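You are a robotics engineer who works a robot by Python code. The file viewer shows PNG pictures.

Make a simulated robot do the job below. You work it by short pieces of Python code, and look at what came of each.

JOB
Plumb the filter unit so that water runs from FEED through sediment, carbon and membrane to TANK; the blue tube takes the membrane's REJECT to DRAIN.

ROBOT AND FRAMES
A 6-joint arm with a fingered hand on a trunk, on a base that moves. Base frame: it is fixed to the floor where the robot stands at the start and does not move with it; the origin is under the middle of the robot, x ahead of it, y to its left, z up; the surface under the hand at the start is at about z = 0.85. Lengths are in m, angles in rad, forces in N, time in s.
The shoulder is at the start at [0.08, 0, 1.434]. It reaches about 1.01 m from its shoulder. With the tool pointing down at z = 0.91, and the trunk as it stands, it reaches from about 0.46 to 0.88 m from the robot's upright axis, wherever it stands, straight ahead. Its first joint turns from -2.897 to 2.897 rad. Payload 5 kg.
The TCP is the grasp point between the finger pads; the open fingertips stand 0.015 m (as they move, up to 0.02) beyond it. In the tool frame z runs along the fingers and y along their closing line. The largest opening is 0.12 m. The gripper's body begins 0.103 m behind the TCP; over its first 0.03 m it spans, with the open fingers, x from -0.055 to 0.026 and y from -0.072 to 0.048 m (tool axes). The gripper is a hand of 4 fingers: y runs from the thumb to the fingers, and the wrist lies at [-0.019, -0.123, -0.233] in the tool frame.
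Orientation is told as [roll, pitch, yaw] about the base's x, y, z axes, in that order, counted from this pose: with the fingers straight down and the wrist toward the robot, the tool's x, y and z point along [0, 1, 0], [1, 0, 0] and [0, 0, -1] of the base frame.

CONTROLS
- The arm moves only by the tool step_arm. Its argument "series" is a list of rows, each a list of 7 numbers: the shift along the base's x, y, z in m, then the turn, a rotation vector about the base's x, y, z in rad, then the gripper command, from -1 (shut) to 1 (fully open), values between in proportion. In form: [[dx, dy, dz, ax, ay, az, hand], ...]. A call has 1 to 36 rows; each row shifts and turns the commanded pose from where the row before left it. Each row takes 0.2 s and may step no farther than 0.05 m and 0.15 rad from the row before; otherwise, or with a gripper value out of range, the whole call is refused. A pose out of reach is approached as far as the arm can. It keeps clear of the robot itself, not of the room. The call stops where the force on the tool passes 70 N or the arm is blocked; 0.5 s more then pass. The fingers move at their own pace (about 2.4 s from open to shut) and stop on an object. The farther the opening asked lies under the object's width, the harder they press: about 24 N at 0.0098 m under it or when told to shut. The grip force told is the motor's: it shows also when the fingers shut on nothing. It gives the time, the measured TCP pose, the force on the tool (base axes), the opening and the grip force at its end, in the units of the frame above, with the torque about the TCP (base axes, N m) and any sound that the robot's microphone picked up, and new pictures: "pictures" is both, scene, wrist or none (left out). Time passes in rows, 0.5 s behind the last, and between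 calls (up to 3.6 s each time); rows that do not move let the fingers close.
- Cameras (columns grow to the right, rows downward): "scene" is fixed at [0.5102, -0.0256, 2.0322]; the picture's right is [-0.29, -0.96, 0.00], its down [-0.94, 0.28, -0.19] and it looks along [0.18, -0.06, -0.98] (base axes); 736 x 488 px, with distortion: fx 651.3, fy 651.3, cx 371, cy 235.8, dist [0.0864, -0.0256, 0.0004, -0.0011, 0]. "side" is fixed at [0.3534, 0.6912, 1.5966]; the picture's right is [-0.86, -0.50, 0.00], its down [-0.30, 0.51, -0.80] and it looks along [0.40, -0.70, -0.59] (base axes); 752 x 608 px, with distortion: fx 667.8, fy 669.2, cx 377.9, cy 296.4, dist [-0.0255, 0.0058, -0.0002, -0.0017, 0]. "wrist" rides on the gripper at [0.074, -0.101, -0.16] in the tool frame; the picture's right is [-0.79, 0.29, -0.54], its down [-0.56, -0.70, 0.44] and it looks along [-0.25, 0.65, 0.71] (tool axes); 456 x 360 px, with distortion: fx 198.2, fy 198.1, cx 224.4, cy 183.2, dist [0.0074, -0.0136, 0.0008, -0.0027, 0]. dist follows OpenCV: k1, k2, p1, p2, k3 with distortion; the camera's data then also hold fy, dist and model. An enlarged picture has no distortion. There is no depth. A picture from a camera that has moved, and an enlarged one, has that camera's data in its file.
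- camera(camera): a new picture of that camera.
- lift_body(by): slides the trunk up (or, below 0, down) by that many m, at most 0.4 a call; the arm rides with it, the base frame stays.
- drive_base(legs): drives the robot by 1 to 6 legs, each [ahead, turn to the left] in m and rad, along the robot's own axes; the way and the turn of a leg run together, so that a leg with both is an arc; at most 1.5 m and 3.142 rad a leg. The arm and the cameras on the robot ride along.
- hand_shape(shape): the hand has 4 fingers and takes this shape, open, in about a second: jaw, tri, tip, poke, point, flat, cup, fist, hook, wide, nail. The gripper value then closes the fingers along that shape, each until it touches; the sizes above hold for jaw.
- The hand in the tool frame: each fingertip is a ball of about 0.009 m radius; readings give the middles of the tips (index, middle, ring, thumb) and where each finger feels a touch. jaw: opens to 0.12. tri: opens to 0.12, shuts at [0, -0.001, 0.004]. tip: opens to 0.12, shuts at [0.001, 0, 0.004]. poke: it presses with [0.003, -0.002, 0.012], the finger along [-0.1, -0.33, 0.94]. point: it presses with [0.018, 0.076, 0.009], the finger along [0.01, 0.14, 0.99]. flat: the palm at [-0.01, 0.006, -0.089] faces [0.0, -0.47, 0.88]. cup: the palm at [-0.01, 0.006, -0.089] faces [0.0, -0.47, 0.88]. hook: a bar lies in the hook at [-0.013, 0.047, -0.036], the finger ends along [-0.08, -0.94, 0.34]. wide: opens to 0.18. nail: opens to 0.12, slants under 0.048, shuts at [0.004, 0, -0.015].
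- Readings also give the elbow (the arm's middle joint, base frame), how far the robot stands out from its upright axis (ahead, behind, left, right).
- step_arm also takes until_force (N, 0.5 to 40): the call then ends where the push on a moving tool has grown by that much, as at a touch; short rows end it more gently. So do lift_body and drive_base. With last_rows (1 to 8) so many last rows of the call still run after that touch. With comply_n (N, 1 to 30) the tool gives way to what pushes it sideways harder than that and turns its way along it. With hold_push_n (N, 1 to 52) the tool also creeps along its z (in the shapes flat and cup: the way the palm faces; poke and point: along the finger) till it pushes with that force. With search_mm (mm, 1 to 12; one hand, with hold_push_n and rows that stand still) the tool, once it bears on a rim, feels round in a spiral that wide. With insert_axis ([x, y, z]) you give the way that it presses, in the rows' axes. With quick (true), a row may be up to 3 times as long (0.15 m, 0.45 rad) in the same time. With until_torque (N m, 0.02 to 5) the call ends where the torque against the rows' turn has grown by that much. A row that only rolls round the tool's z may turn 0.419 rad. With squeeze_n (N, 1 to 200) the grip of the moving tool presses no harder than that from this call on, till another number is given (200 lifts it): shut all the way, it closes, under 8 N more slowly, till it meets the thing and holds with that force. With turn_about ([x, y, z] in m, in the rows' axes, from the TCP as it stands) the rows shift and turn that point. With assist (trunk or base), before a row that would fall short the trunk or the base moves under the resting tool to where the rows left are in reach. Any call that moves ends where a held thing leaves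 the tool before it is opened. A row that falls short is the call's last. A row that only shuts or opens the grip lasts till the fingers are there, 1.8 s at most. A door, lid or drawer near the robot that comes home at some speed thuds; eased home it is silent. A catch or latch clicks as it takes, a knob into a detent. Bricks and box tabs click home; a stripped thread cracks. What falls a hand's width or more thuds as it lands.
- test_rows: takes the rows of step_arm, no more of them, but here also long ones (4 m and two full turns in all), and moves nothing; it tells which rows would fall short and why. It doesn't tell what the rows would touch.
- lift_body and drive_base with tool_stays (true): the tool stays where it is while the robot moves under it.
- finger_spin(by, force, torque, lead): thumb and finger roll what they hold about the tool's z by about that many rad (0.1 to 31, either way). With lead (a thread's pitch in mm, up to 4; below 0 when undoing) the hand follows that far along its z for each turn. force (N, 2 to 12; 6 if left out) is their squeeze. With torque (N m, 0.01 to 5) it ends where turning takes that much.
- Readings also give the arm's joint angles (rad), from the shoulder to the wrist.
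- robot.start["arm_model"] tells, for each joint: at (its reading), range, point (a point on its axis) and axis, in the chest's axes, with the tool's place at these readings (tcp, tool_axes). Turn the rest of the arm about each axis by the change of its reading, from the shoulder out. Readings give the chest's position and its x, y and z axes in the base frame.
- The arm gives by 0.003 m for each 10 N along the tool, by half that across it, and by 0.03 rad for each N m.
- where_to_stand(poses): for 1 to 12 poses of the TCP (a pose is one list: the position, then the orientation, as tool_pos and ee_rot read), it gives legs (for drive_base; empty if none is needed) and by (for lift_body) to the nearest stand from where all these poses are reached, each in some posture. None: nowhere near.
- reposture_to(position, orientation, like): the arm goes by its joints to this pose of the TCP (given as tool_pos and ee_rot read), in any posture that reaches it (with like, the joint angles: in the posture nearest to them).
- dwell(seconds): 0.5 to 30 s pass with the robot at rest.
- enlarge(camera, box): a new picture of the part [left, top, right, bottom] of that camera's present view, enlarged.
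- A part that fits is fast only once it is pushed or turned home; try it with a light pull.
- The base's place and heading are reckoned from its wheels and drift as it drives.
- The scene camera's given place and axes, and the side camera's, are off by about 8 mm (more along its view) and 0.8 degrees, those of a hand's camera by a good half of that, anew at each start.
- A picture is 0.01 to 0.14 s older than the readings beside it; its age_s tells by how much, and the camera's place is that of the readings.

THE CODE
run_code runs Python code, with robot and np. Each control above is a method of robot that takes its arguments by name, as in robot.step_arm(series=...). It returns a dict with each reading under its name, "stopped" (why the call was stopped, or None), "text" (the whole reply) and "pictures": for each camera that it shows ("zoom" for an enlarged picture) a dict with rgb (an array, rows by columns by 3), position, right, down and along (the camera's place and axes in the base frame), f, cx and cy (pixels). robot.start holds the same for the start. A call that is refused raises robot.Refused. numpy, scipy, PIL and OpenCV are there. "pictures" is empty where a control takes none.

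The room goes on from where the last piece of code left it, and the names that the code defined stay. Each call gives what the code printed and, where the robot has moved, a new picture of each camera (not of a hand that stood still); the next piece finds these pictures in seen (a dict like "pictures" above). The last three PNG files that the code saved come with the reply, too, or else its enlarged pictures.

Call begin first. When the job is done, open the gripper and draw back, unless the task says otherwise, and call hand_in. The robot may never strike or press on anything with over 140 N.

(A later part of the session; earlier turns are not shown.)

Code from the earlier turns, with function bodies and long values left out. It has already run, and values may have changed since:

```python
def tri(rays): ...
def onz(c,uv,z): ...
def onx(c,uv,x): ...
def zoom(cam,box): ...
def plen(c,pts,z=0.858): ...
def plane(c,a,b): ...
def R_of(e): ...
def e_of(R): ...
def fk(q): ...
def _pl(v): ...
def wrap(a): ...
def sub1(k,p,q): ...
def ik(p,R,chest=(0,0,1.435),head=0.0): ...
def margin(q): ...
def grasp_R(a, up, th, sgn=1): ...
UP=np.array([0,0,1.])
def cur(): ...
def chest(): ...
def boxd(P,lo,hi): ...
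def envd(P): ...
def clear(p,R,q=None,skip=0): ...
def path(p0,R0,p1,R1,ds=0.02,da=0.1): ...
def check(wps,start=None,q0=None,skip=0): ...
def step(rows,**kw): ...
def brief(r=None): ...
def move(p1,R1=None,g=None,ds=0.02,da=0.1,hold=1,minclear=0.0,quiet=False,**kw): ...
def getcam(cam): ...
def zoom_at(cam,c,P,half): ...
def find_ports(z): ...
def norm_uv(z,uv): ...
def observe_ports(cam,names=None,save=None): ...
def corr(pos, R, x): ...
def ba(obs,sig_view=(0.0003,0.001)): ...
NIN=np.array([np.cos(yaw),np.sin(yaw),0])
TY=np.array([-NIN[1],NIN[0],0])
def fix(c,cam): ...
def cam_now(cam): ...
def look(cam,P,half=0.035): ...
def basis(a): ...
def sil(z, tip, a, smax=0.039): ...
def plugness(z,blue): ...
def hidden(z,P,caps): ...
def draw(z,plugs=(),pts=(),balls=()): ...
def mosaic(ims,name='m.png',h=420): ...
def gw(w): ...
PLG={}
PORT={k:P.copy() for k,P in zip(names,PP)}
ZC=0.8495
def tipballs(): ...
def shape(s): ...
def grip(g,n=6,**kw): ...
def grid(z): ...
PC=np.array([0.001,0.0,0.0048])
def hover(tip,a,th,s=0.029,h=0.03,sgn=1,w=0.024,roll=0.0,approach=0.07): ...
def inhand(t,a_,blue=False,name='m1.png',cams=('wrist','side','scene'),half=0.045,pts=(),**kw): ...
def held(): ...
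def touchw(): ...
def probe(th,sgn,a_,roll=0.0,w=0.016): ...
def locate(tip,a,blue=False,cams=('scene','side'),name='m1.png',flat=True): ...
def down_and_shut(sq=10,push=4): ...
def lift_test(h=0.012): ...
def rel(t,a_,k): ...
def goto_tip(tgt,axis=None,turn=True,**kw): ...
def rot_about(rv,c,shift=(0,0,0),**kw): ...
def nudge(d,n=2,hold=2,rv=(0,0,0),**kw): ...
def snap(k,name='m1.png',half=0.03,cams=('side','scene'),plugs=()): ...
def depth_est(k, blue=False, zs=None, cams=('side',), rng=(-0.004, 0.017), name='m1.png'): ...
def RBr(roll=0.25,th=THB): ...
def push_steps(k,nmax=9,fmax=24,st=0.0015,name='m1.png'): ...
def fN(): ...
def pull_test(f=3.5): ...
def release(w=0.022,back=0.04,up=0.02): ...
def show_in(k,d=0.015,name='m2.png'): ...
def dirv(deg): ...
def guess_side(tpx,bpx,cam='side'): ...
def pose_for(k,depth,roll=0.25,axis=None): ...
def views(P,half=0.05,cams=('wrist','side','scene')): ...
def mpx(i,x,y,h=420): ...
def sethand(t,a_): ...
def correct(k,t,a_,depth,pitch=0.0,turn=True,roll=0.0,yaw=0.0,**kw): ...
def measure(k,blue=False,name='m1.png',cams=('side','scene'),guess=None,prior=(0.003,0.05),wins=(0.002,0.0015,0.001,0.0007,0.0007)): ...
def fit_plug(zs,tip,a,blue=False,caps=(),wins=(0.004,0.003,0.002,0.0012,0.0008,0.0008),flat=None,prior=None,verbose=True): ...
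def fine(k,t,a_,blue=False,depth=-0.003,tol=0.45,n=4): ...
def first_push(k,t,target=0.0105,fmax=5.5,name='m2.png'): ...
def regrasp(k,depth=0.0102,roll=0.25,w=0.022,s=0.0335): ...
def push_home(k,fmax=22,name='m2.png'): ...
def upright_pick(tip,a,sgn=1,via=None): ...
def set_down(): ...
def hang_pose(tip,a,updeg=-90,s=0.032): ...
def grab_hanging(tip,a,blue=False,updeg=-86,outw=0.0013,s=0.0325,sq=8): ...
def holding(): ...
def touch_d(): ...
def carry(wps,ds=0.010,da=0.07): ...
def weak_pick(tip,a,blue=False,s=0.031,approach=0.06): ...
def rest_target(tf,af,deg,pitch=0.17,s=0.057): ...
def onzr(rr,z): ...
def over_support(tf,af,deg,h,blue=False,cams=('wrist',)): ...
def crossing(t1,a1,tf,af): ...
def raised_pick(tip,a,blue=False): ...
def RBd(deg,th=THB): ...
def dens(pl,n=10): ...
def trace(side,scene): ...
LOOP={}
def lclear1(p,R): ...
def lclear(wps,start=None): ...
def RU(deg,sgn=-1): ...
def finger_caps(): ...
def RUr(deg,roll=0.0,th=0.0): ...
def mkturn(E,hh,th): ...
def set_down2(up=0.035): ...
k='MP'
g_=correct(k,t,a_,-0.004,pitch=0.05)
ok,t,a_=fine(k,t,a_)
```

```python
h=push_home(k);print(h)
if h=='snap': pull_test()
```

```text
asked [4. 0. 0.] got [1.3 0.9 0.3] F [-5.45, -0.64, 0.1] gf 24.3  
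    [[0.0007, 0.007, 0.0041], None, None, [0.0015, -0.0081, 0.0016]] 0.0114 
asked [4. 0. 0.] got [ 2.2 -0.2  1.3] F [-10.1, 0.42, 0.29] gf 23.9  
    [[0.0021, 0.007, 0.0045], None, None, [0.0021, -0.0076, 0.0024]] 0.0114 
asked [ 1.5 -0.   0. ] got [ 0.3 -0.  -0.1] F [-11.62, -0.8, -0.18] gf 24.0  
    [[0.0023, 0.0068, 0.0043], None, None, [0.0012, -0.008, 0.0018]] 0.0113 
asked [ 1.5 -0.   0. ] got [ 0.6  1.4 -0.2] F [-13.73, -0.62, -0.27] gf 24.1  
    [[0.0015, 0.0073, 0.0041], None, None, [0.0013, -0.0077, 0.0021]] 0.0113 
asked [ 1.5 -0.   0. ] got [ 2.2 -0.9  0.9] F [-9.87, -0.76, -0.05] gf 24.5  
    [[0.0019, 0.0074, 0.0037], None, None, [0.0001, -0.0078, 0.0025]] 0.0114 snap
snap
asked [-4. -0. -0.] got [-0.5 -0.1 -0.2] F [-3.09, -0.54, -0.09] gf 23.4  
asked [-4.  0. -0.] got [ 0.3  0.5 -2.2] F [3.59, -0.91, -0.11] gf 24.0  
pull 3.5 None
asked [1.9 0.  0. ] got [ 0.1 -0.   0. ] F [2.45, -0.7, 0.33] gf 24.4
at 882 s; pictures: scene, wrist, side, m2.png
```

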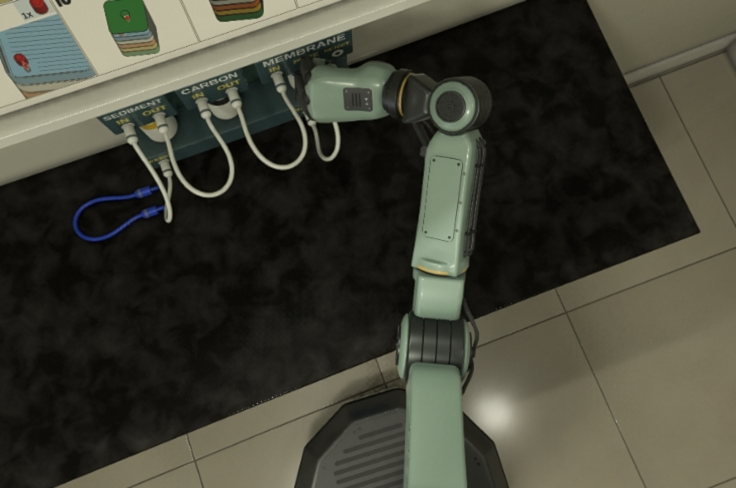

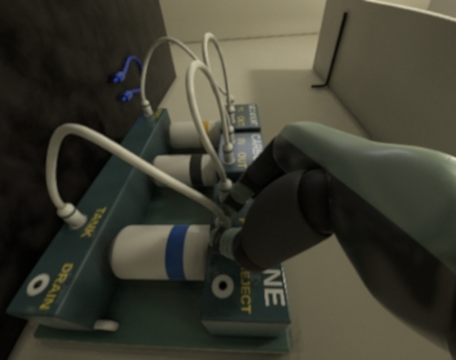

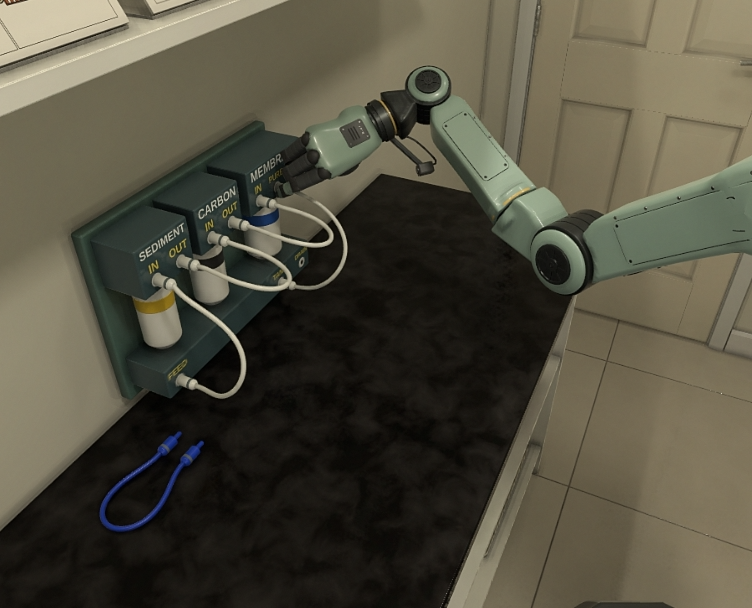

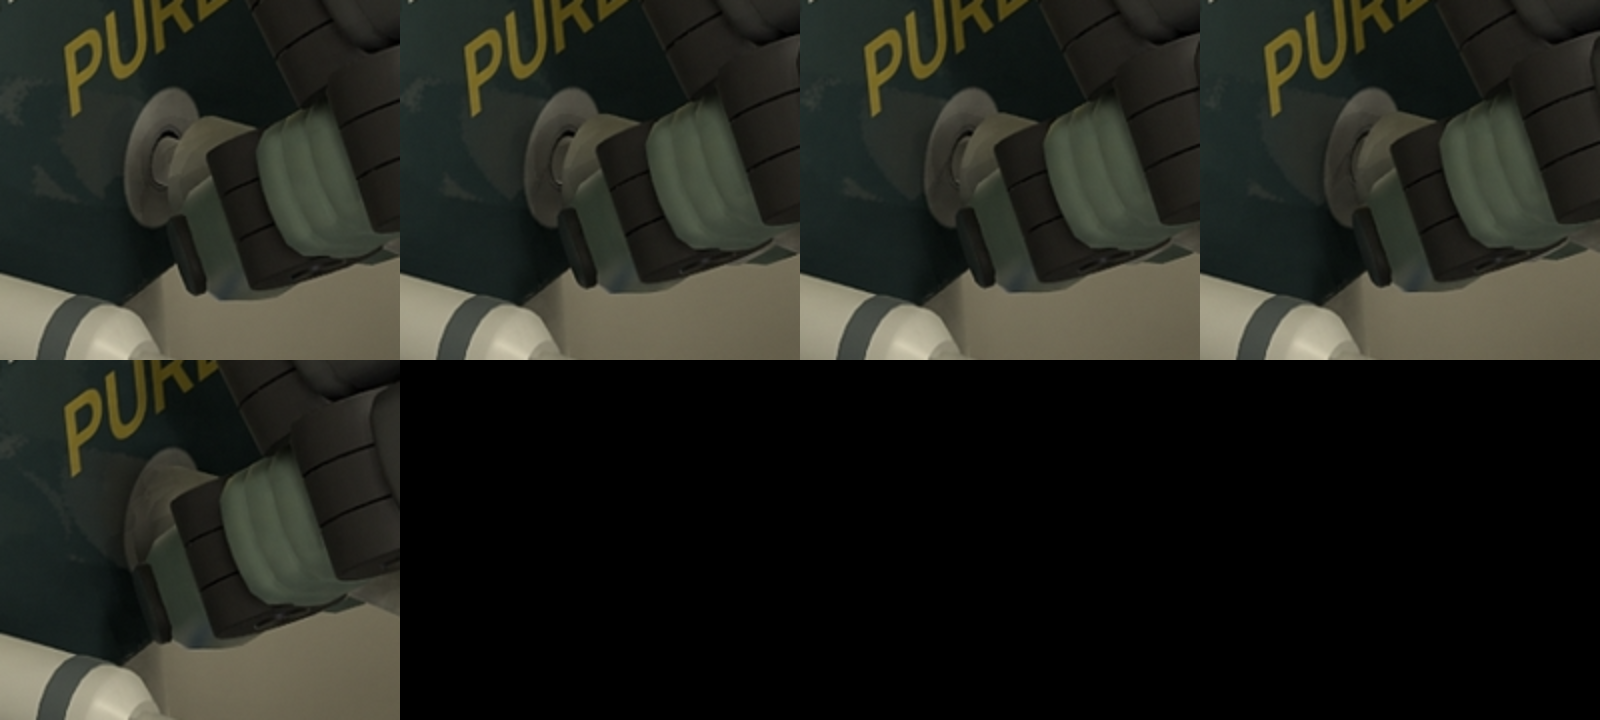

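```python
release(w=0.021,back=0.03,up=0.03)
p,R=cur();move(p+np.array([-0.08,-0.12,0]),quiet=True);show_in(k)
tU1,aU1=locate(*PLG['U1'],blue=True,name='m1.png');tU2,aU2=locate(*PLG['U2'],blue=True,name='m3.png')
```

```text
t 885.5 pos [0.9324, -0.0628, 1.1496] rot [-0.894, -0.248, 1.655] F [-0.29, -0.41, -0.4] T [-0.01, 0.01, 0.0] w 0.0205 gf 0.0 stop None {}
fit n [75, 71] med mm 0.13 inl 1.0
plug [0.9341 0.2665 0.856 ] [ 0.0578 -0.9983  0.    ] dir -86.7
fit n [72, 71] med mm 0.14 inl 0.85
plug [0.8943 0.2638 0.856 ] [ 0.0809 -0.9967 -0.    ] dir -85.4
at 888 s; pictures: scene, wrist, side, m2.png, m1.png, m3.png
```

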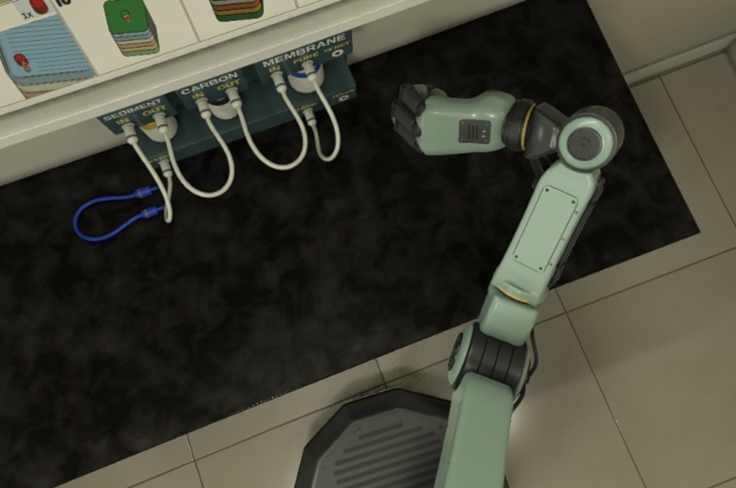

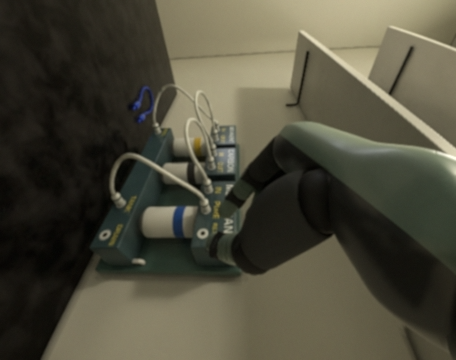

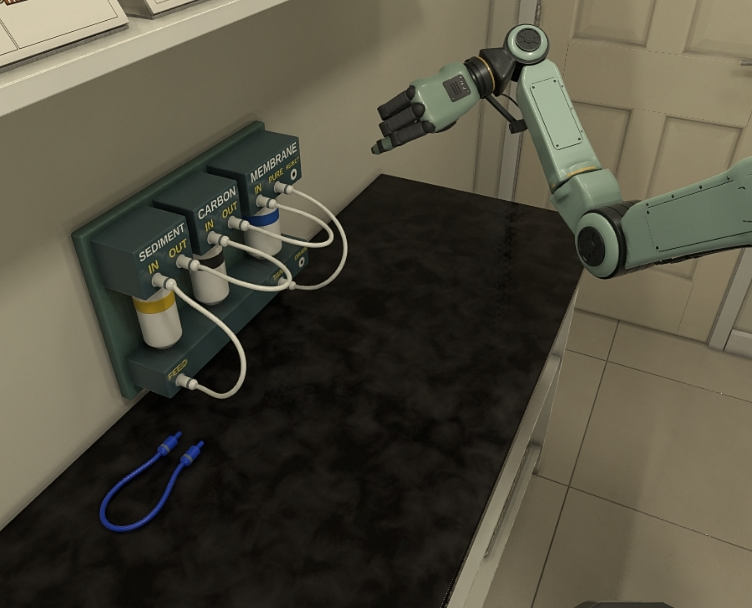

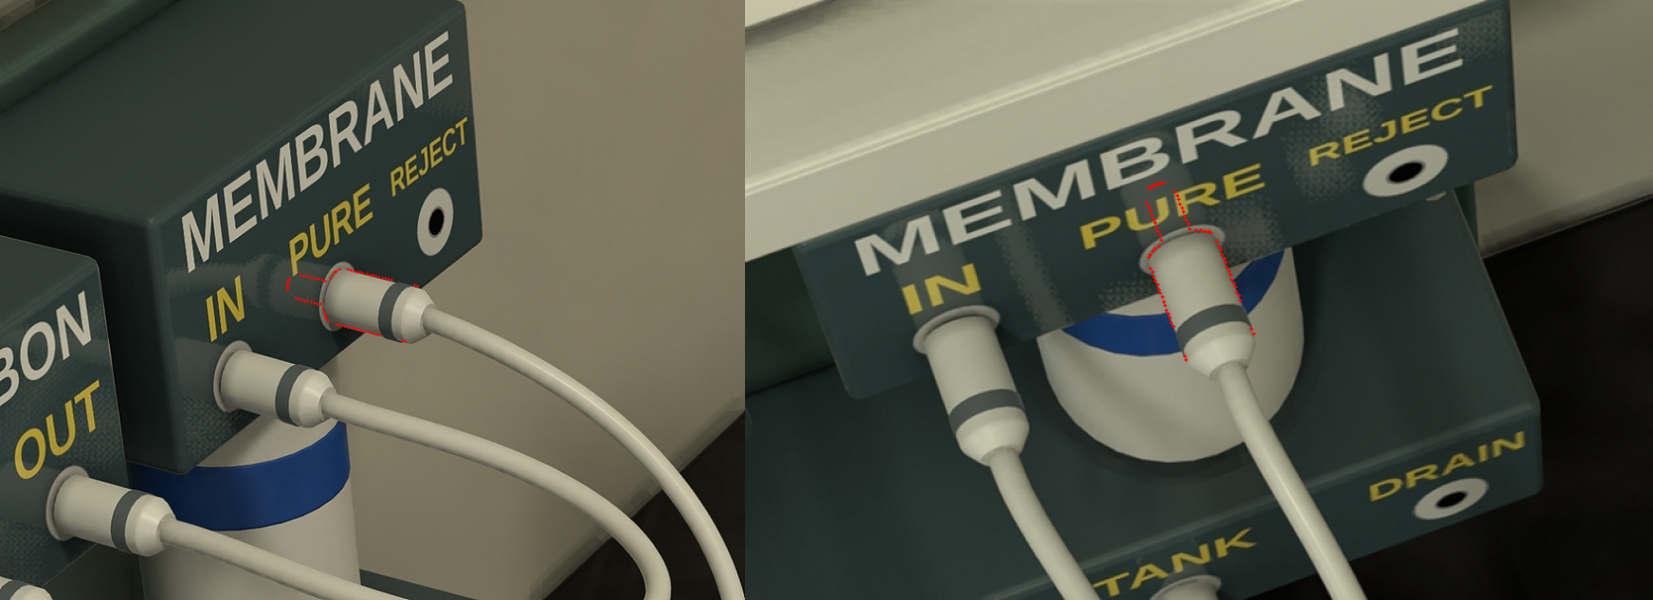

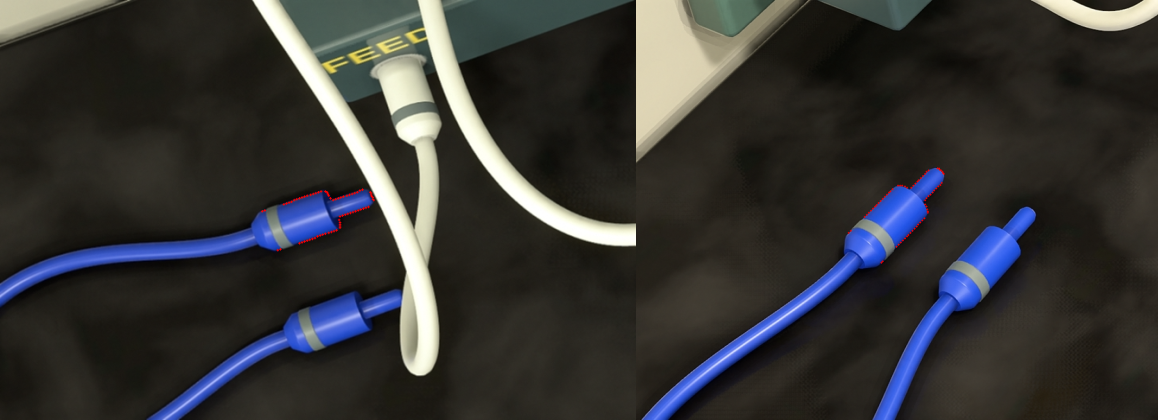

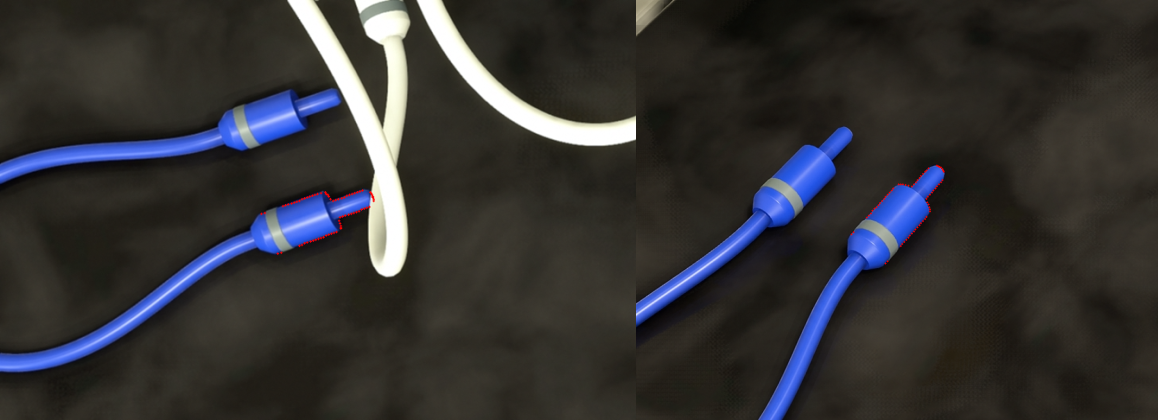

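```python
LOOP['D']=trace([(291,285),(305,288),(325,286),(340,272),(346,250),(342,226),(328,207),(308,194),(290,189)],[(312,123),(316,140),(320,155),(328,160),(336,152),(338,138),(333,118),(323,98),(315,82)])
print(LOOP['D'][::3].round(3))
c,h=chest();print(c)
for nm,tp,ax in (('U1',tU1,aU1),('U2',tU2,aU2)):
  hd=np.degrees(np.arctan2(ax[1],ax[0]))
  for thd in (0,10,20,30):
    for ro in (0,0.1):
      Rg=RUr(hd,ro,np.radians(thd));pg=tp-ax*0.029-Rg@PC+UP*0.005
      res=[]
      for dz in (0,-0.05,-0.1):
        s=ik(pg,Rg,c+UP*dz,h);s2=ik(pg+UP*0.03,Rg,c+UP*dz,h);res.append((round(max([margin(x) for x in s]),2),round(max([margin(x) for x in s2]),2)) if s and s2 else None)
      print(nm,thd,ro,res,lclear1(pg,Rg),clear(pg,Rg,skip=4))
```

```text
[[ 0.951 -0.039  0.924]
 [ 0.93  -0.038  0.928]
 [ 0.901 -0.037  0.939]
 [ 0.874 -0.039  0.957]
 [ 0.856 -0.047  0.98 ]
 [ 0.847 -0.049  1.013]
 [ 0.858 -0.065  1.033]
 [ 0.87  -0.07   1.058]
 [ 0.89  -0.07   1.078]
 [ 0.913 -0.064  1.091]
 [ 0.937 -0.06   1.097]]
[0.1386 0.001  1.3674]
U1 0 0 [(np.float64(0.9), np.float64(0.84)), (np.float64(0.79), np.float64(0.72)), (np.float64(0.67), np.float64(0.61))] (0.0056, 'h15/C') (-0.0311, 'h12/unit')
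U1 0 0.1 [(np.float64(0.98), np.float64(0.9)), (np.float64(0.85), np.float64(0.78)), (np.float64(0.74), np.float64(0.67))] (0.0021, 'h15/C') (-0.026, 'h8/unit')
U1 10 0 [(np.float64(0.77), np.float64(0.82)), (np.float64(0.77), np.float64(0.7)), (np.float64(0.65), np.float64(0.59))] (0.0255, 'h10/C') (-0.0244, 'h12/unit')
U1 10 0.1 [(np.float64(0.89), np.float64(0.87)), (np.float64(0.82), np.float64(0.75)), (np.float64(0.71), np.float64(0.65))] (0.0252, 'h10/C') (-0.0212, 'h12/unit')
U1 20 0 [(np.float64(0.56), np.float64(0.69)), (np.float64(0.75), np.float64(0.7)), (np.float64(0.65), np.float64(0.59))] (0.035, 'h10/C') (-0.0104, 'h8/unit')
U1 20 0.1 [(np.float64(0.71), np.float64(0.82)), (np.float64(0.8), np.float64(0.73)), (np.float64(0.69), np.float64(0.64))] (0.0346, 'h10/C') (-0.0102, 'h8/unit')
U1 30 0 [None, (np.float64(0.48), np.float64(0.61)), (np.float64(0.67), np.float64(0.61))] (0.0453, 'h10/C') (0.0002, 'h8/unit')
U1 30 0.1 [(np.float64(0.34), np.float64(0.56)), (np.float64(0.65), np.float64(0.73)), (np.float64(0.69), np.float64(0.64))] (0.0449, 'h10/C') (0.0004, 'h8/unit')
U2 0 0 [(np.float64(0.82), np.float64(0.74)), (np.float64(0.69), np.float64(0.62)), (np.float64(0.58), np.float64(0.51))] (-0.0003, 'h14/C') (0.0048, 'h7/unit')
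U2 0 0.1 [(np.float64(0.9), np.float64(0.82)), (np.float64(0.77), np.float64(0.7)), (np.float64(0.65), np.float64(0.59))] (-0.0041, 'h14/C') (0.0092, 'h7/unit')
U2 10 0 [(np.float64(0.78), np.float64(0.71)), (np.float64(0.66), np.float64(0.6)), (np.float64(0.55), np.float64(0.49))] (0.0226, 'h10/C') (0.0085, 'h12/unit')
U2 10 0.1 [(np.float64(0.85), np.float64(0.78)), (np.float64(0.73), np.float64(0.67)), (np.float64(0.62), np.float64(0.56))] (0.022, 'h14/C') (0.013, 'h7/unit')
U2 20 0 [(np.float64(0.76), np.float64(0.69)), (np.float64(0.65), np.float64(0.59)), (np.float64(0.55), np.float64(0.49))] (0.0313, 'h10/C') (0.0087, 'h8/unit')
U2 20 0.1 [(np.float64(0.81), np.float64(0.75)), (np.float64(0.71), np.float64(0.64)), (np.float64(0.6), np.float64(0.55))] (0.0308, 'h10/C') (0.0147, 'h8/unit')
U2 30 0 [(np.float64(0.71), np.float64(0.69)), (np.float64(0.65), np.float64(0.59)), (np.float64(0.55), np.float64(0.5))] (0.0413, 'h10/C') (0.0125, 'h8/unit')
U2 30 0.1 [(np.float64(0.79), np.float64(0.73)), (np.float64(0.69), np.float64(0.63)), (np.float64(0.6), np.float64(0.55))] (0.0407, 'h10/C') (0.018, 'h8/unit')
at 888 s; pictures: none, as the robot has not moved
```

```python
zs=views(np.array([0.955,0.255,0.93]),0.05,('scene','side'));mosaic([draw(z,pts=[PORT['FEED']+TY*d+UP*u for d in (0.025,0.035,0.045) for u in (-0.025,0.025)]) for z in zs],'m1.png',600)
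```

```text
at 888 s; pictures: m1.png
```

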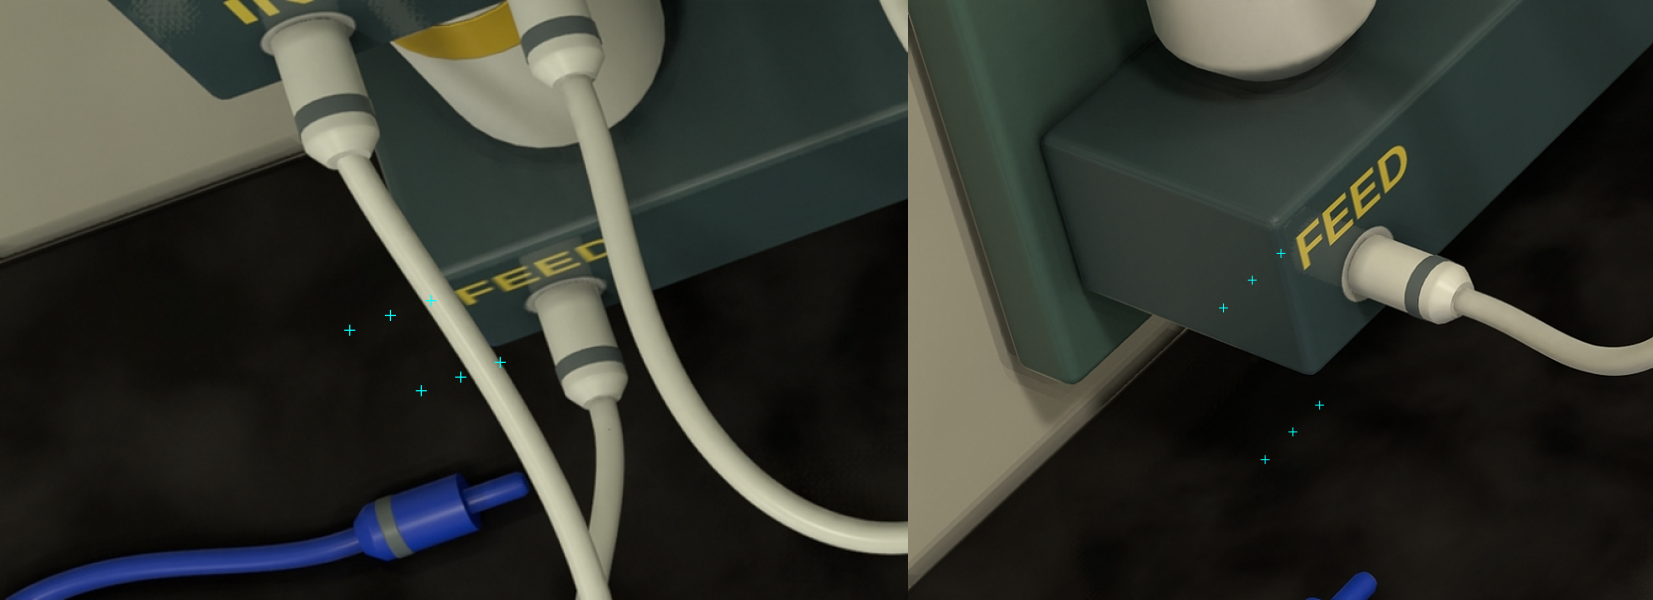

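```python
def envd(P):
    o=PORT['CO'];l=np.array([(P-o)@NIN,(P-o)@TY,P[2]])
    return {'counter':boxd(l,np.array([-0.46,-2,0]),np.array([1,2,ZC])),'wall':0.09-l[0],'unit':min(boxd(l,np.array([0,-0.2,0.90]),np.array([0.2,0.19,1.18])),boxd(l,np.array([0.06,-0.23,0.87]),np.array([0.2,0.22,1.2]))),'shelf':boxd(l,np.array([-0.155,-2,1.40]),np.array([1,2,2.0]))}
TH1=np.radians(25);hd=np.degrees(np.arctan2(aU1[1],aU1[0]));R1=RUr(hd,0.03,TH1);p1=tU1-aU1*0.029-R1@PC
p,R=cur()
via=[((0.73,-0.18,1.02),RBd(0)),((0.68,0.0,0.95),RUr(-50,0,0.6)),((0.70,0.25,0.92),R1),((0.80,0.32,0.91),R1),(np.array([p1[0],p1[1]+0.02,0.895]),R1)]
wps=via+[(p1+UP*0.025,R1),(p1+UP*0.011,R1)]
tow=[(np.array([0.85,0.305,0.882]),R1),(np.array([0.74,0.29,0.882]),RUr(-95,0.03,TH1)),(np.array([0.70,0.20,0.882]),RUr(-95,0.03,TH1)),(np.array([0.69,0.08,0.882]),RUr(-85,0.03,TH1)),(np.array([0.70,-0.03,0.882]),RUr(-70,0.03,TH1)),(np.array([0.73,-0.11,0.882]),RUr(-45,0.03,TH1)),(np.array([0.78,-0.165,0.882]),RUr(-15,0.03,TH1)),(np.array([0.86,-0.18,0.88]),RUr(10,0.03,TH1)),(np.array([0.84,-0.175,0.878]),RUr(10,0.03,TH1))]
q=None;st=None
for w in wps+tow:
    ck=check([w],start=st,q0=q,skip=2);print(np.round(w[0],3),ck,lclear([w],start=st));q=ck.get('q',q);st=(np.array(w[0],float),w[1])
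```

```text
[ 0.73 -0.18  1.02] {'ok': True, 'margin': 0.19, 'clear': (0.1482, 'fore/counter'), 'q': array([ 0.74,  0.31,  0.  ,  1.93,  1.13, -1.81, -2.09])} (0.1028, 'h0/D')
[0.68 0.   0.95] {'ok': True, 'margin': 0.21, 'clear': (0.1043, 'h2/counter'), 'q': array([-0.02, -0.07,  0.  ,  2.35,  0.02, -1.44, -0.87])} (0.1202, 'h8/B')
[0.7  0.25 0.92] {'ok': True, 'margin': 0.22, 'clear': (0.0751, 'h3/counter'), 'q': array([-0.74,  0.31,  0.  ,  1.8 , -0.72, -1.71,  0.29])} (0.0798, 'h7/C')
[0.8  0.32 0.91] {'ok': True, 'margin': 0.32, 'clear': (0.0651, 'h3/counter'), 'q': array([-0.71,  0.6 ,  0.  ,  1.3 , -0.71, -1.53,  0.41])} (0.0455, 'h8/C')
[0.932 0.317 0.895] {'ok': True, 'margin': 0.46, 'clear': (0.0318, 'h8/unit'), 'q': array([-0.59,  0.99,  0.  ,  0.49, -0.73, -1.13,  0.59])} (0.0578, 'h10/C')
[0.932 0.297 0.886] {'ok': True, 'margin': 0.52, 'clear': (0.0149, 'h8/unit'), 'q': array([-0.56,  0.93,  0.  ,  0.6 , -0.71, -1.15,  0.54])} (0.0427, 'h10/C')
[0.932 0.297 0.872] {'ok': True, 'margin': 0.49, 'clear': (0.0149, 'h8/unit'), 'q': array([-0.56,  0.95,  0.  ,  0.52, -0.73, -1.1 ,  0.58])} (0.04, 'h10/C')
[0.85  0.305 0.882] {'ok': True, 'margin': 0.63, 'clear': (0.0179, 'h8/unit'), 'q': array([-0.64,  0.67,  0.  ,  1.09, -0.69, -1.38,  0.45])} (0.0418, 'h10/C')
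[0.74  0.29  0.882] {'ok': True, 'margin': 0.35, 'clear': (0.0371, 'h3/counter'), 'q': array([-0.76,  0.47,  0.  ,  1.44, -0.77, -1.65,  0.54])} (0.0367, 'h8/C')
[0.7   0.2   0.882] {'ok': True, 'margin': 0.32, 'clear': (0.0371, 'h3/counter'), 'q': array([-0.67,  0.25,  0.  ,  1.77, -0.75, -1.69,  0.4 ])} (0.059, 'h12/C')
[0.69  0.08  0.882] {'ok': True, 'margin': 0.34, 'clear': (0.0371, 'h3/counter'), 'q': array([-0.41,  0.03,  0.  ,  2.06, -0.55, -1.5 ,  0.05])} (0.0775, 'h11/C')
[ 0.7   -0.03   0.882] {'ok': True, 'margin': 0.42, 'clear': (0.0371, 'h3/counter'), 'q': array([ 0.  , -0.05,  0.  ,  2.15, -0.11, -1.32, -0.51])} (0.1074, 'h12/D')
[ 0.73  -0.11   0.882] {'ok': True, 'margin': 0.43, 'clear': (0.0371, 'h3/counter'), 'q': array([ 0.39,  0.09,  0.  ,  1.99,  0.46, -1.43, -1.22])} (0.0902, 'h12/D')
[ 0.78  -0.165  0.882] {'ok': True, 'margin': 0.32, 'clear': (0.0371, 'h3/counter'), 'q': array([ 0.55,  0.4 ,  0.  ,  1.55,  0.77, -1.69, -1.79])} (0.0859, 'h12/D')
[ 0.86 -0.18  0.88] {'ok': True, 'margin': 0.26, 'clear': (0.0351, 'h3/counter'), 'q': array([ 0.51,  0.83,  0.  ,  0.78,  0.78, -1.73, -2.31])} (0.0775, 'h12/D')
[ 0.84  -0.175  0.878] {'ok': True, 'margin': 0.23, 'clear': (0.0331, 'h3/counter'), 'q': array([ 0.52,  0.75,  0.  ,  0.93,  0.79, -1.78, -2.27])} (0.0781, 'h12/D')
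at 888 s; pictures: none, as the robot has not moved
```

```python
for P_,R_ in wps[:4]: move(P_,R_,g=gw(0.023),quiet=True,da=0.12)
for P_,R_ in wps[4:]:
    r=move(P_,R_,ds=0.01,hold=2,until_force=3)
    if r['stopped']: break
zs=views(tU1-aU1*0.02,0.05,('wrist','side','scene'));mosaic([draw(z,[(tU1,aU1)],balls=tipballs()) for z in zs],'m1.png')
```

```text
err mm [-0.2 -1.3  0.1] deg [ 0.06  0.23 -0.22] | t 903.7 pos [0.932, 0.3153, 0.8951] rot [-0.435, -0.026, 0.054] F [-0.2, -0.11, 0.36] T [0.0, 0.01, -0.01] w 0.0227 gf 0.1 stop None {}
err mm [-0.8  0.4 -0.1] deg [-0.3  -0.42 -0.23] | t 905.1 pos [0.9314, 0.297, 0.8857] rot [-0.442, -0.037, 0.054] F [-0.07, 0.04, -0.29] T [0.02, 0.04, 0.01] w 0.0227 gf 0.0 stop None {}
err mm [0.8 0.7 0.2] deg [0.42 0.02 0.2 ] | t 906.3 pos [0.933, 0.2973, 0.872] rot [-0.429, -0.03, 0.061] F [0.16, -0.1, 0.16] T [0.01, 0.01, -0.01] w 0.0227 gf 0.1 stop None {}
at 906 s; pictures: scene, wrist, side, m1.png
```

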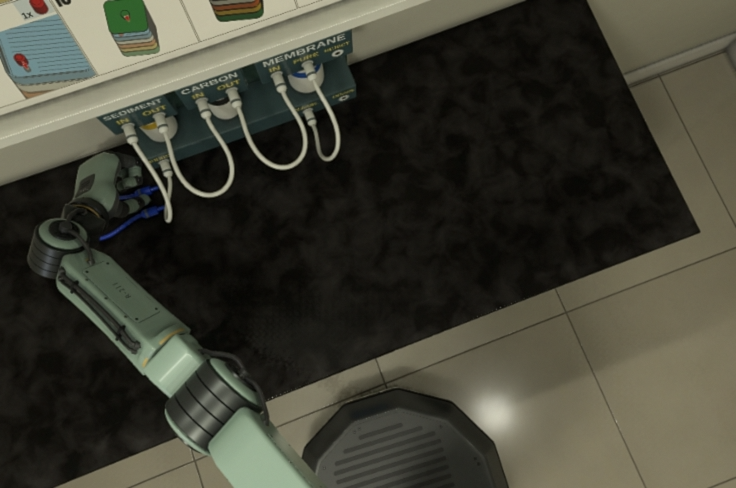

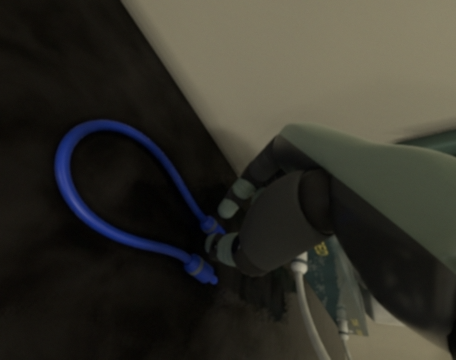

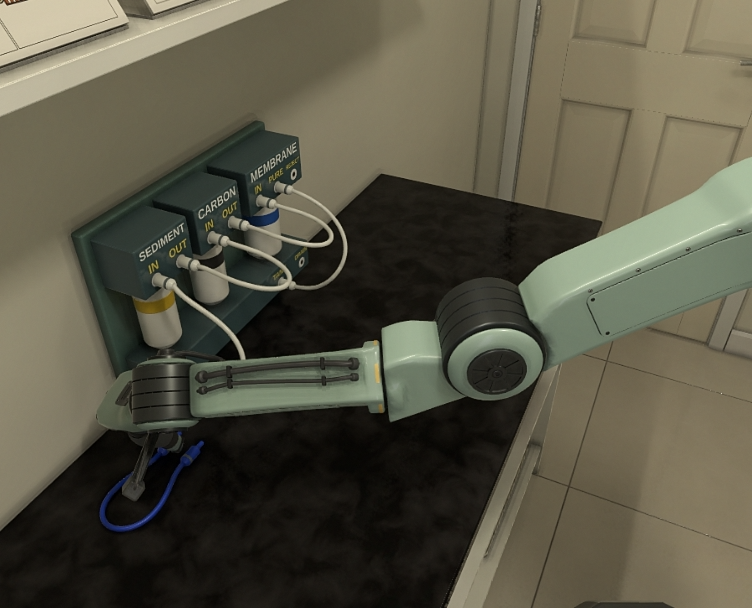

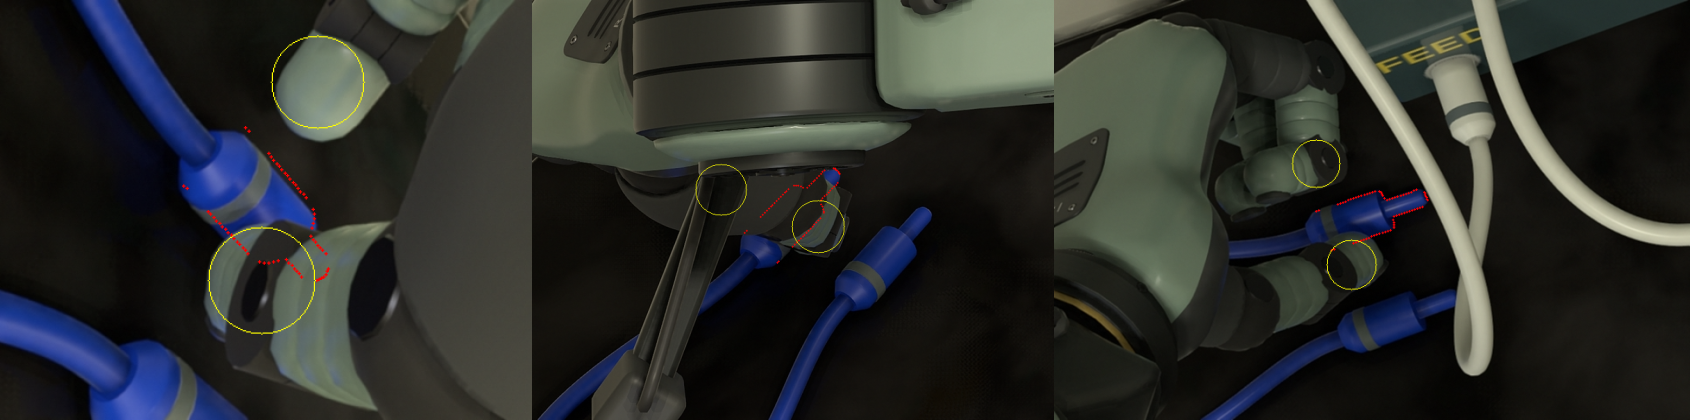

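```python
p,R=cur();nudge(-R[:,1]*0.0015);down_and_shut(sq=10,push=4);lift_test(0.016);print(holding())
```

```text
asked [-1.5  0.  -0. ] got [-0.7 -0.3  0.2] F [-0.52, -0.07, 0.22] gf 0.0  
down: pinch [0.9328 0.296  0.8624] [None, None, None, [0.9073, 0.2934, 0.8515]] True
t 912.1 pos [0.9336, 0.2969, 0.8665] rot [-0.427, -0.034, 0.062] F [0.96, -0.11, 3.64] T [0.04, -0.05, -0.04] w 0.008 gf 9.8 stop None {'touch': [[0.0029, 0.0093, 0.0089], None, None, [0.0016, -0.0056, 0.0062]]}
pinch [0.9338 0.2958 0.8617] [[0.9433, 0.2965, 0.8575], None, None, [0.9283, 0.2955, 0.86]]
t 914.7 pos [0.9321, 0.2976, 0.879] rot [-0.43, -0.029, 0.061] F [-0.05, -0.16, -0.27] T [-0.01, 0.02, 0.0] w 0.0085 gf 4.7 stop None {'touch': [[0.0017, 0.0069, 0.0074], None, None, [0.0005, -0.0065, 0.0057]]}
pinch [0.9323 0.2965 0.8742] [[0.9393, 0.2965, 0.8718], None, None, [0.9259, 0.2953, 0.8734]]
True
at 915 s; pictures: scene, wrist, side
```

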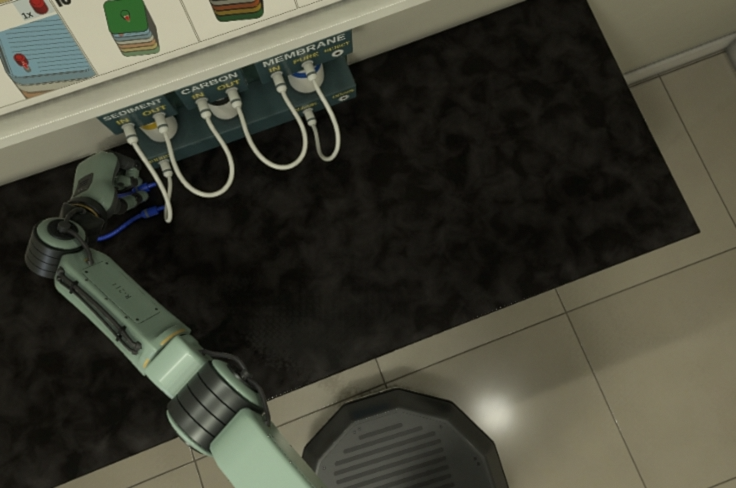

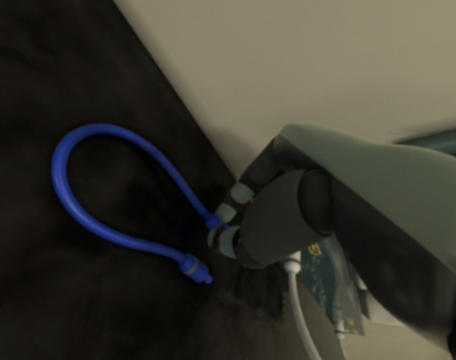

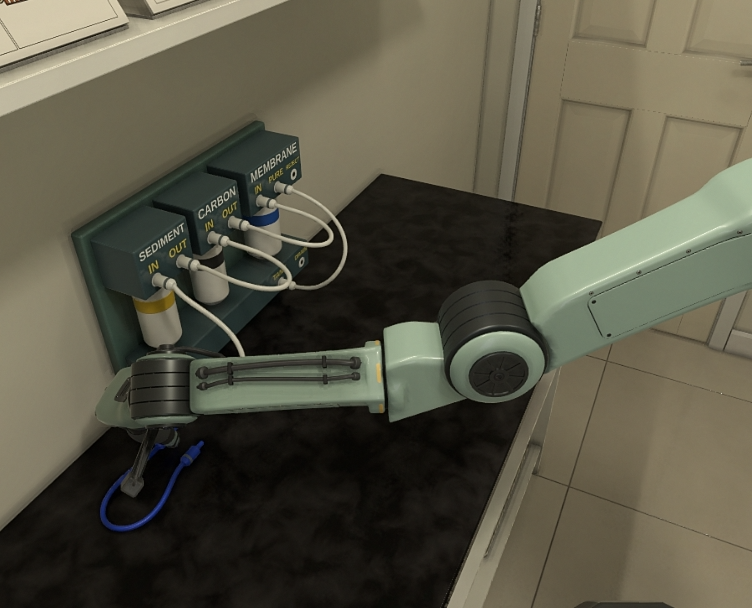

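```python
p,R=cur();w=[(p+np.array([-0.01,0.004,0.008]),R1),(np.array([0.85,0.305,0.888]),R1),(np.array([0.75,0.29,0.886]),RUr(-95,0.03,TH1))]
print(lclear(w));print(carry(w,ds=0.010,da=0.06))
```

```text
(0.036, 'h8/C')
{'ok': True, 'margin': 0.36, 'clear': (0.0207, 'h8/unit'), 'q': array([-0.74,  0.49,  0.  ,  1.42, -0.76, -1.64,  0.53])}
t 920.6 pos [0.7492, 0.2901, 0.886] rot [-0.433, -0.039, -0.086] F [-0.6, -0.24, -0.08] T [0.01, -0.01, -0.02] w 0.0082 gf 4.1 stop None {'touch': [[0.0034, 0.0083, 0.0066], None, None, [0.0013, -0.0063, 0.0065]]}
True
at 921 s; pictures: scene, wrist, side
```

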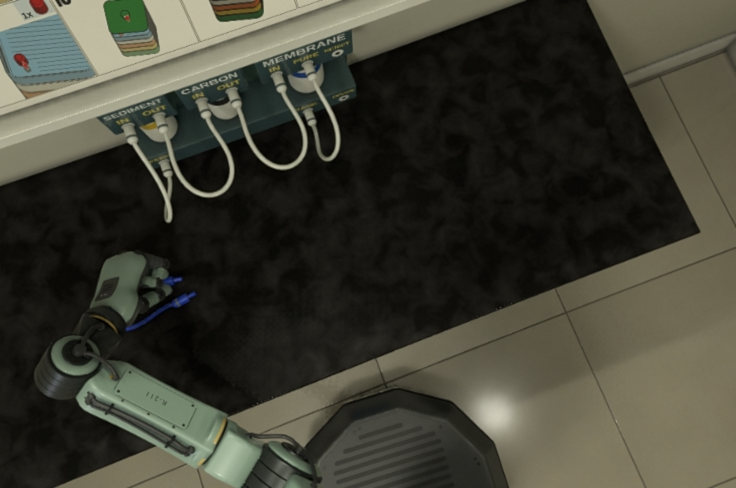

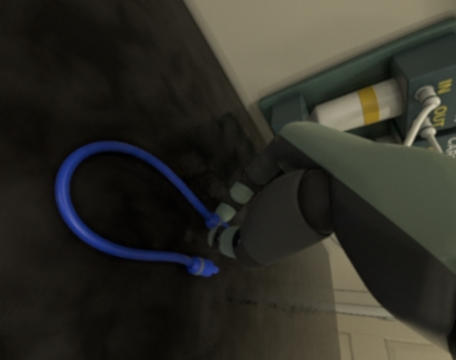

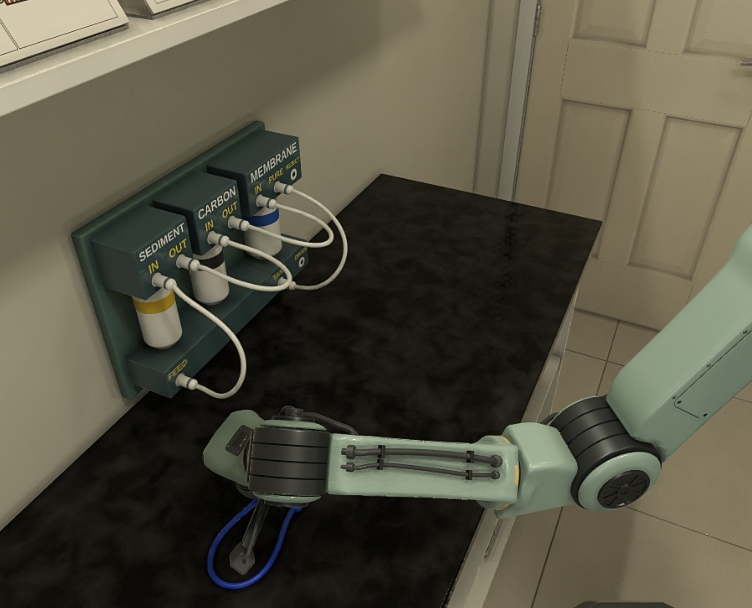

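```python
print(carry(tow[2:5],ds=0.011,da=0.06))
```

```text
{'ok': True, 'margin': 0.32, 'clear': (0.019, 'h1/counter'), 'q': array([ 0.  , -0.05,  0.  ,  2.15, -0.11, -1.32, -0.51])}
t 928.9 pos [0.7007, -0.0325, 0.8821] rot [-0.437, -0.026, 0.343] F [0.01, -0.1, -0.01] T [0.01, -0.04, 0.0] w 0.0086 gf 4.0 stop None {'touch': [[0.0026, 0.0068, 0.007], None, None, [0.0019, -0.0059, 0.0064]]}
True
at 929 s; pictures: scene, wrist, side
```

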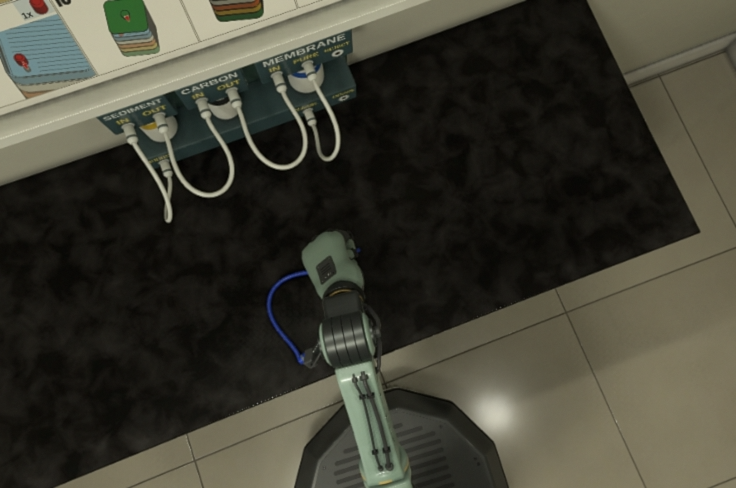

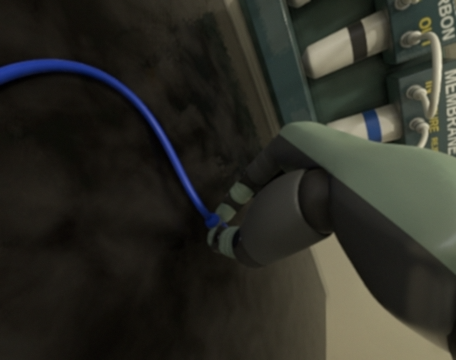

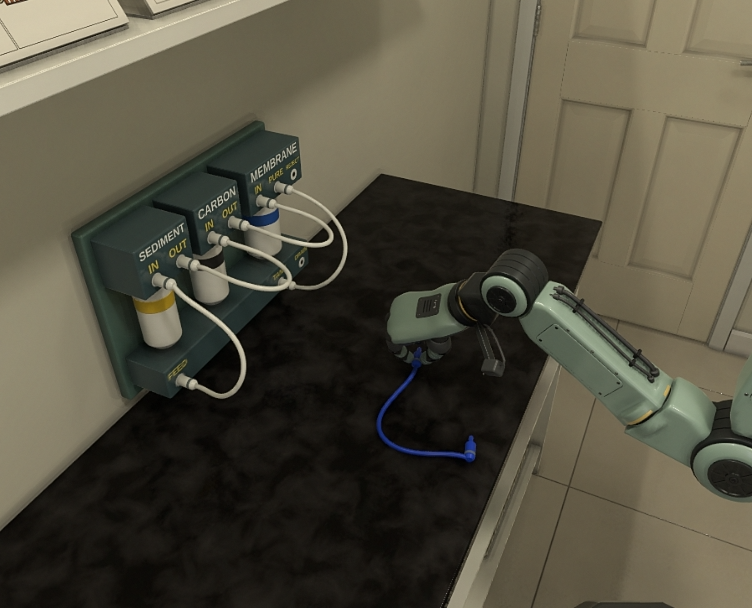

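```python
w=[(np.array([0.76,-0.06,0.882]),RUr(-68,0.03,TH1)),(np.array([0.80,-0.13,0.882]),RUr(-55,0.03,TH1))]
print(lclear(w));print(carry(w,ds=0.009,da=0.06))
```

```text
(0.0406, 'h12/D')
{'ok': True, 'margin': 0.46, 'clear': (0.019, 'h1/counter'), 'q': array([ 0.32,  0.23,  0.  ,  1.81,  0.31, -1.3 , -1.03])}
t 933.7 pos [0.8014, -0.1302, 0.8831] rot [-0.435, -0.032, 0.61] F [0.19, -0.21, -0.39] T [0.0, -0.01, 0.01] w 0.0086 gf 4.4 stop None {'touch': [[0.0034, 0.0068, 0.0069], None, None, [0.002, -0.0063, 0.0057]]}
True
at 934 s; pictures: scene, wrist, side
```

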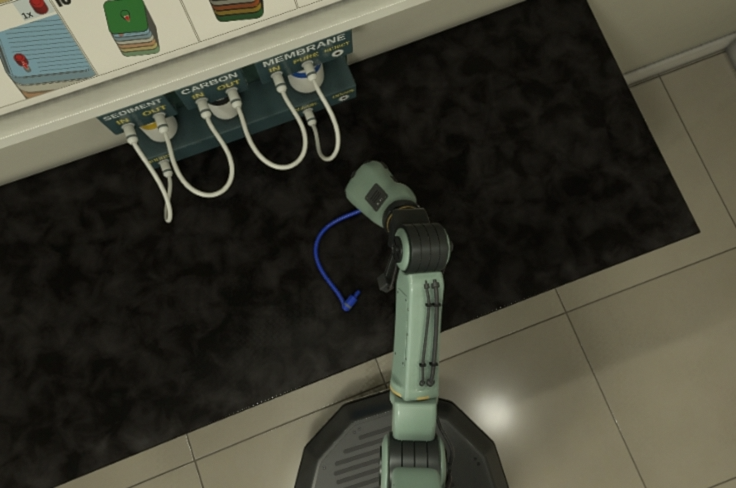

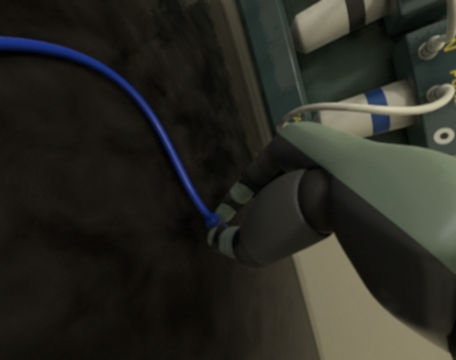

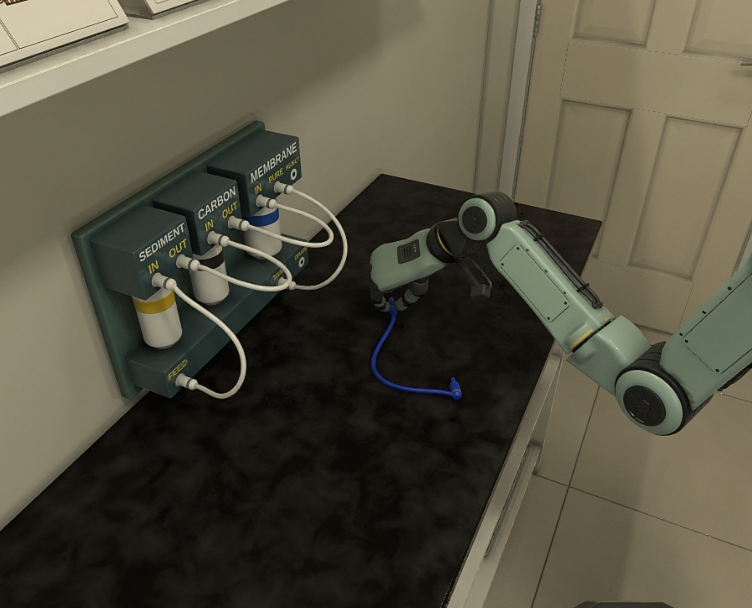

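```python
w=[(np.array([0.84,-0.17,0.882]),RUr(-25,0.03,TH1)),(np.array([0.875,-0.185,0.88]),RUr(8,0.03,TH1)),(np.array([0.845,-0.18,0.878]),RUr(8,0.03,TH1))]
print(lclear(w));ok=carry(w,ds=0.008,da=0.06)
if ok:
    p,R=set_down2();G=p+R@PC
    wps=[((0.82,-0.27,0.95),RBd(0))];print(check(wps),lclear(wps));move(*wps[0],quiet=True)
    zs=views(G,0.06,('scene','side'));mosaic([draw(z) for z in zs],'m1.png')
```

```text
(0.0462, 'h11/D')
{'ok': True, 'margin': 0.25, 'clear': (0.015, 'h1/counter'), 'q': array([ 0.52,  0.75,  0.  ,  0.92,  0.79, -1.75, -2.25])}
t 939.7 pos [0.8452, -0.1819, 0.8787] rot [-0.436, -0.026, 1.712] F [-0.22, 0.55, -0.34] T [-0.01, -0.01, -0.02] w 0.0082 gf 3.9 stop None {'touch': [[0.0036, 0.0067, 0.0068], None, None, [0.0007, -0.0075, 0.0064]]}
t 942.1 pos [0.8452, -0.1799, 0.8677] rot [-0.436, -0.026, 1.712] F [0.3, 0.0, 2.0] T [0.0, 0.01, -0.02] w 0.0067 gf 5.1 stop stopped in row 7: the force on the tool changed by as much as was asked; the commanded pose now lies on the row's line, as far along as the tool got {'touch': [[0.0029, 0.007, 0.0078], None, None, [0.0011, -0.0076, 0.0061]], 'stopped in row 7': "the force on the tool changed by as much as was asked; the commanded pose now lies on the row's line, as far along as the tool got"}
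{'ok': True, 'margin': 0.21, 'clear': (0.0469, 'h1/counter'), 'q': array([ 0.75,  0.54,  0.  ,  1.33,  1.08, -1.65, -2.43])} (0.0884, 'h12/D')
at 948 s; pictures: scene, wrist, side, m1.png
```

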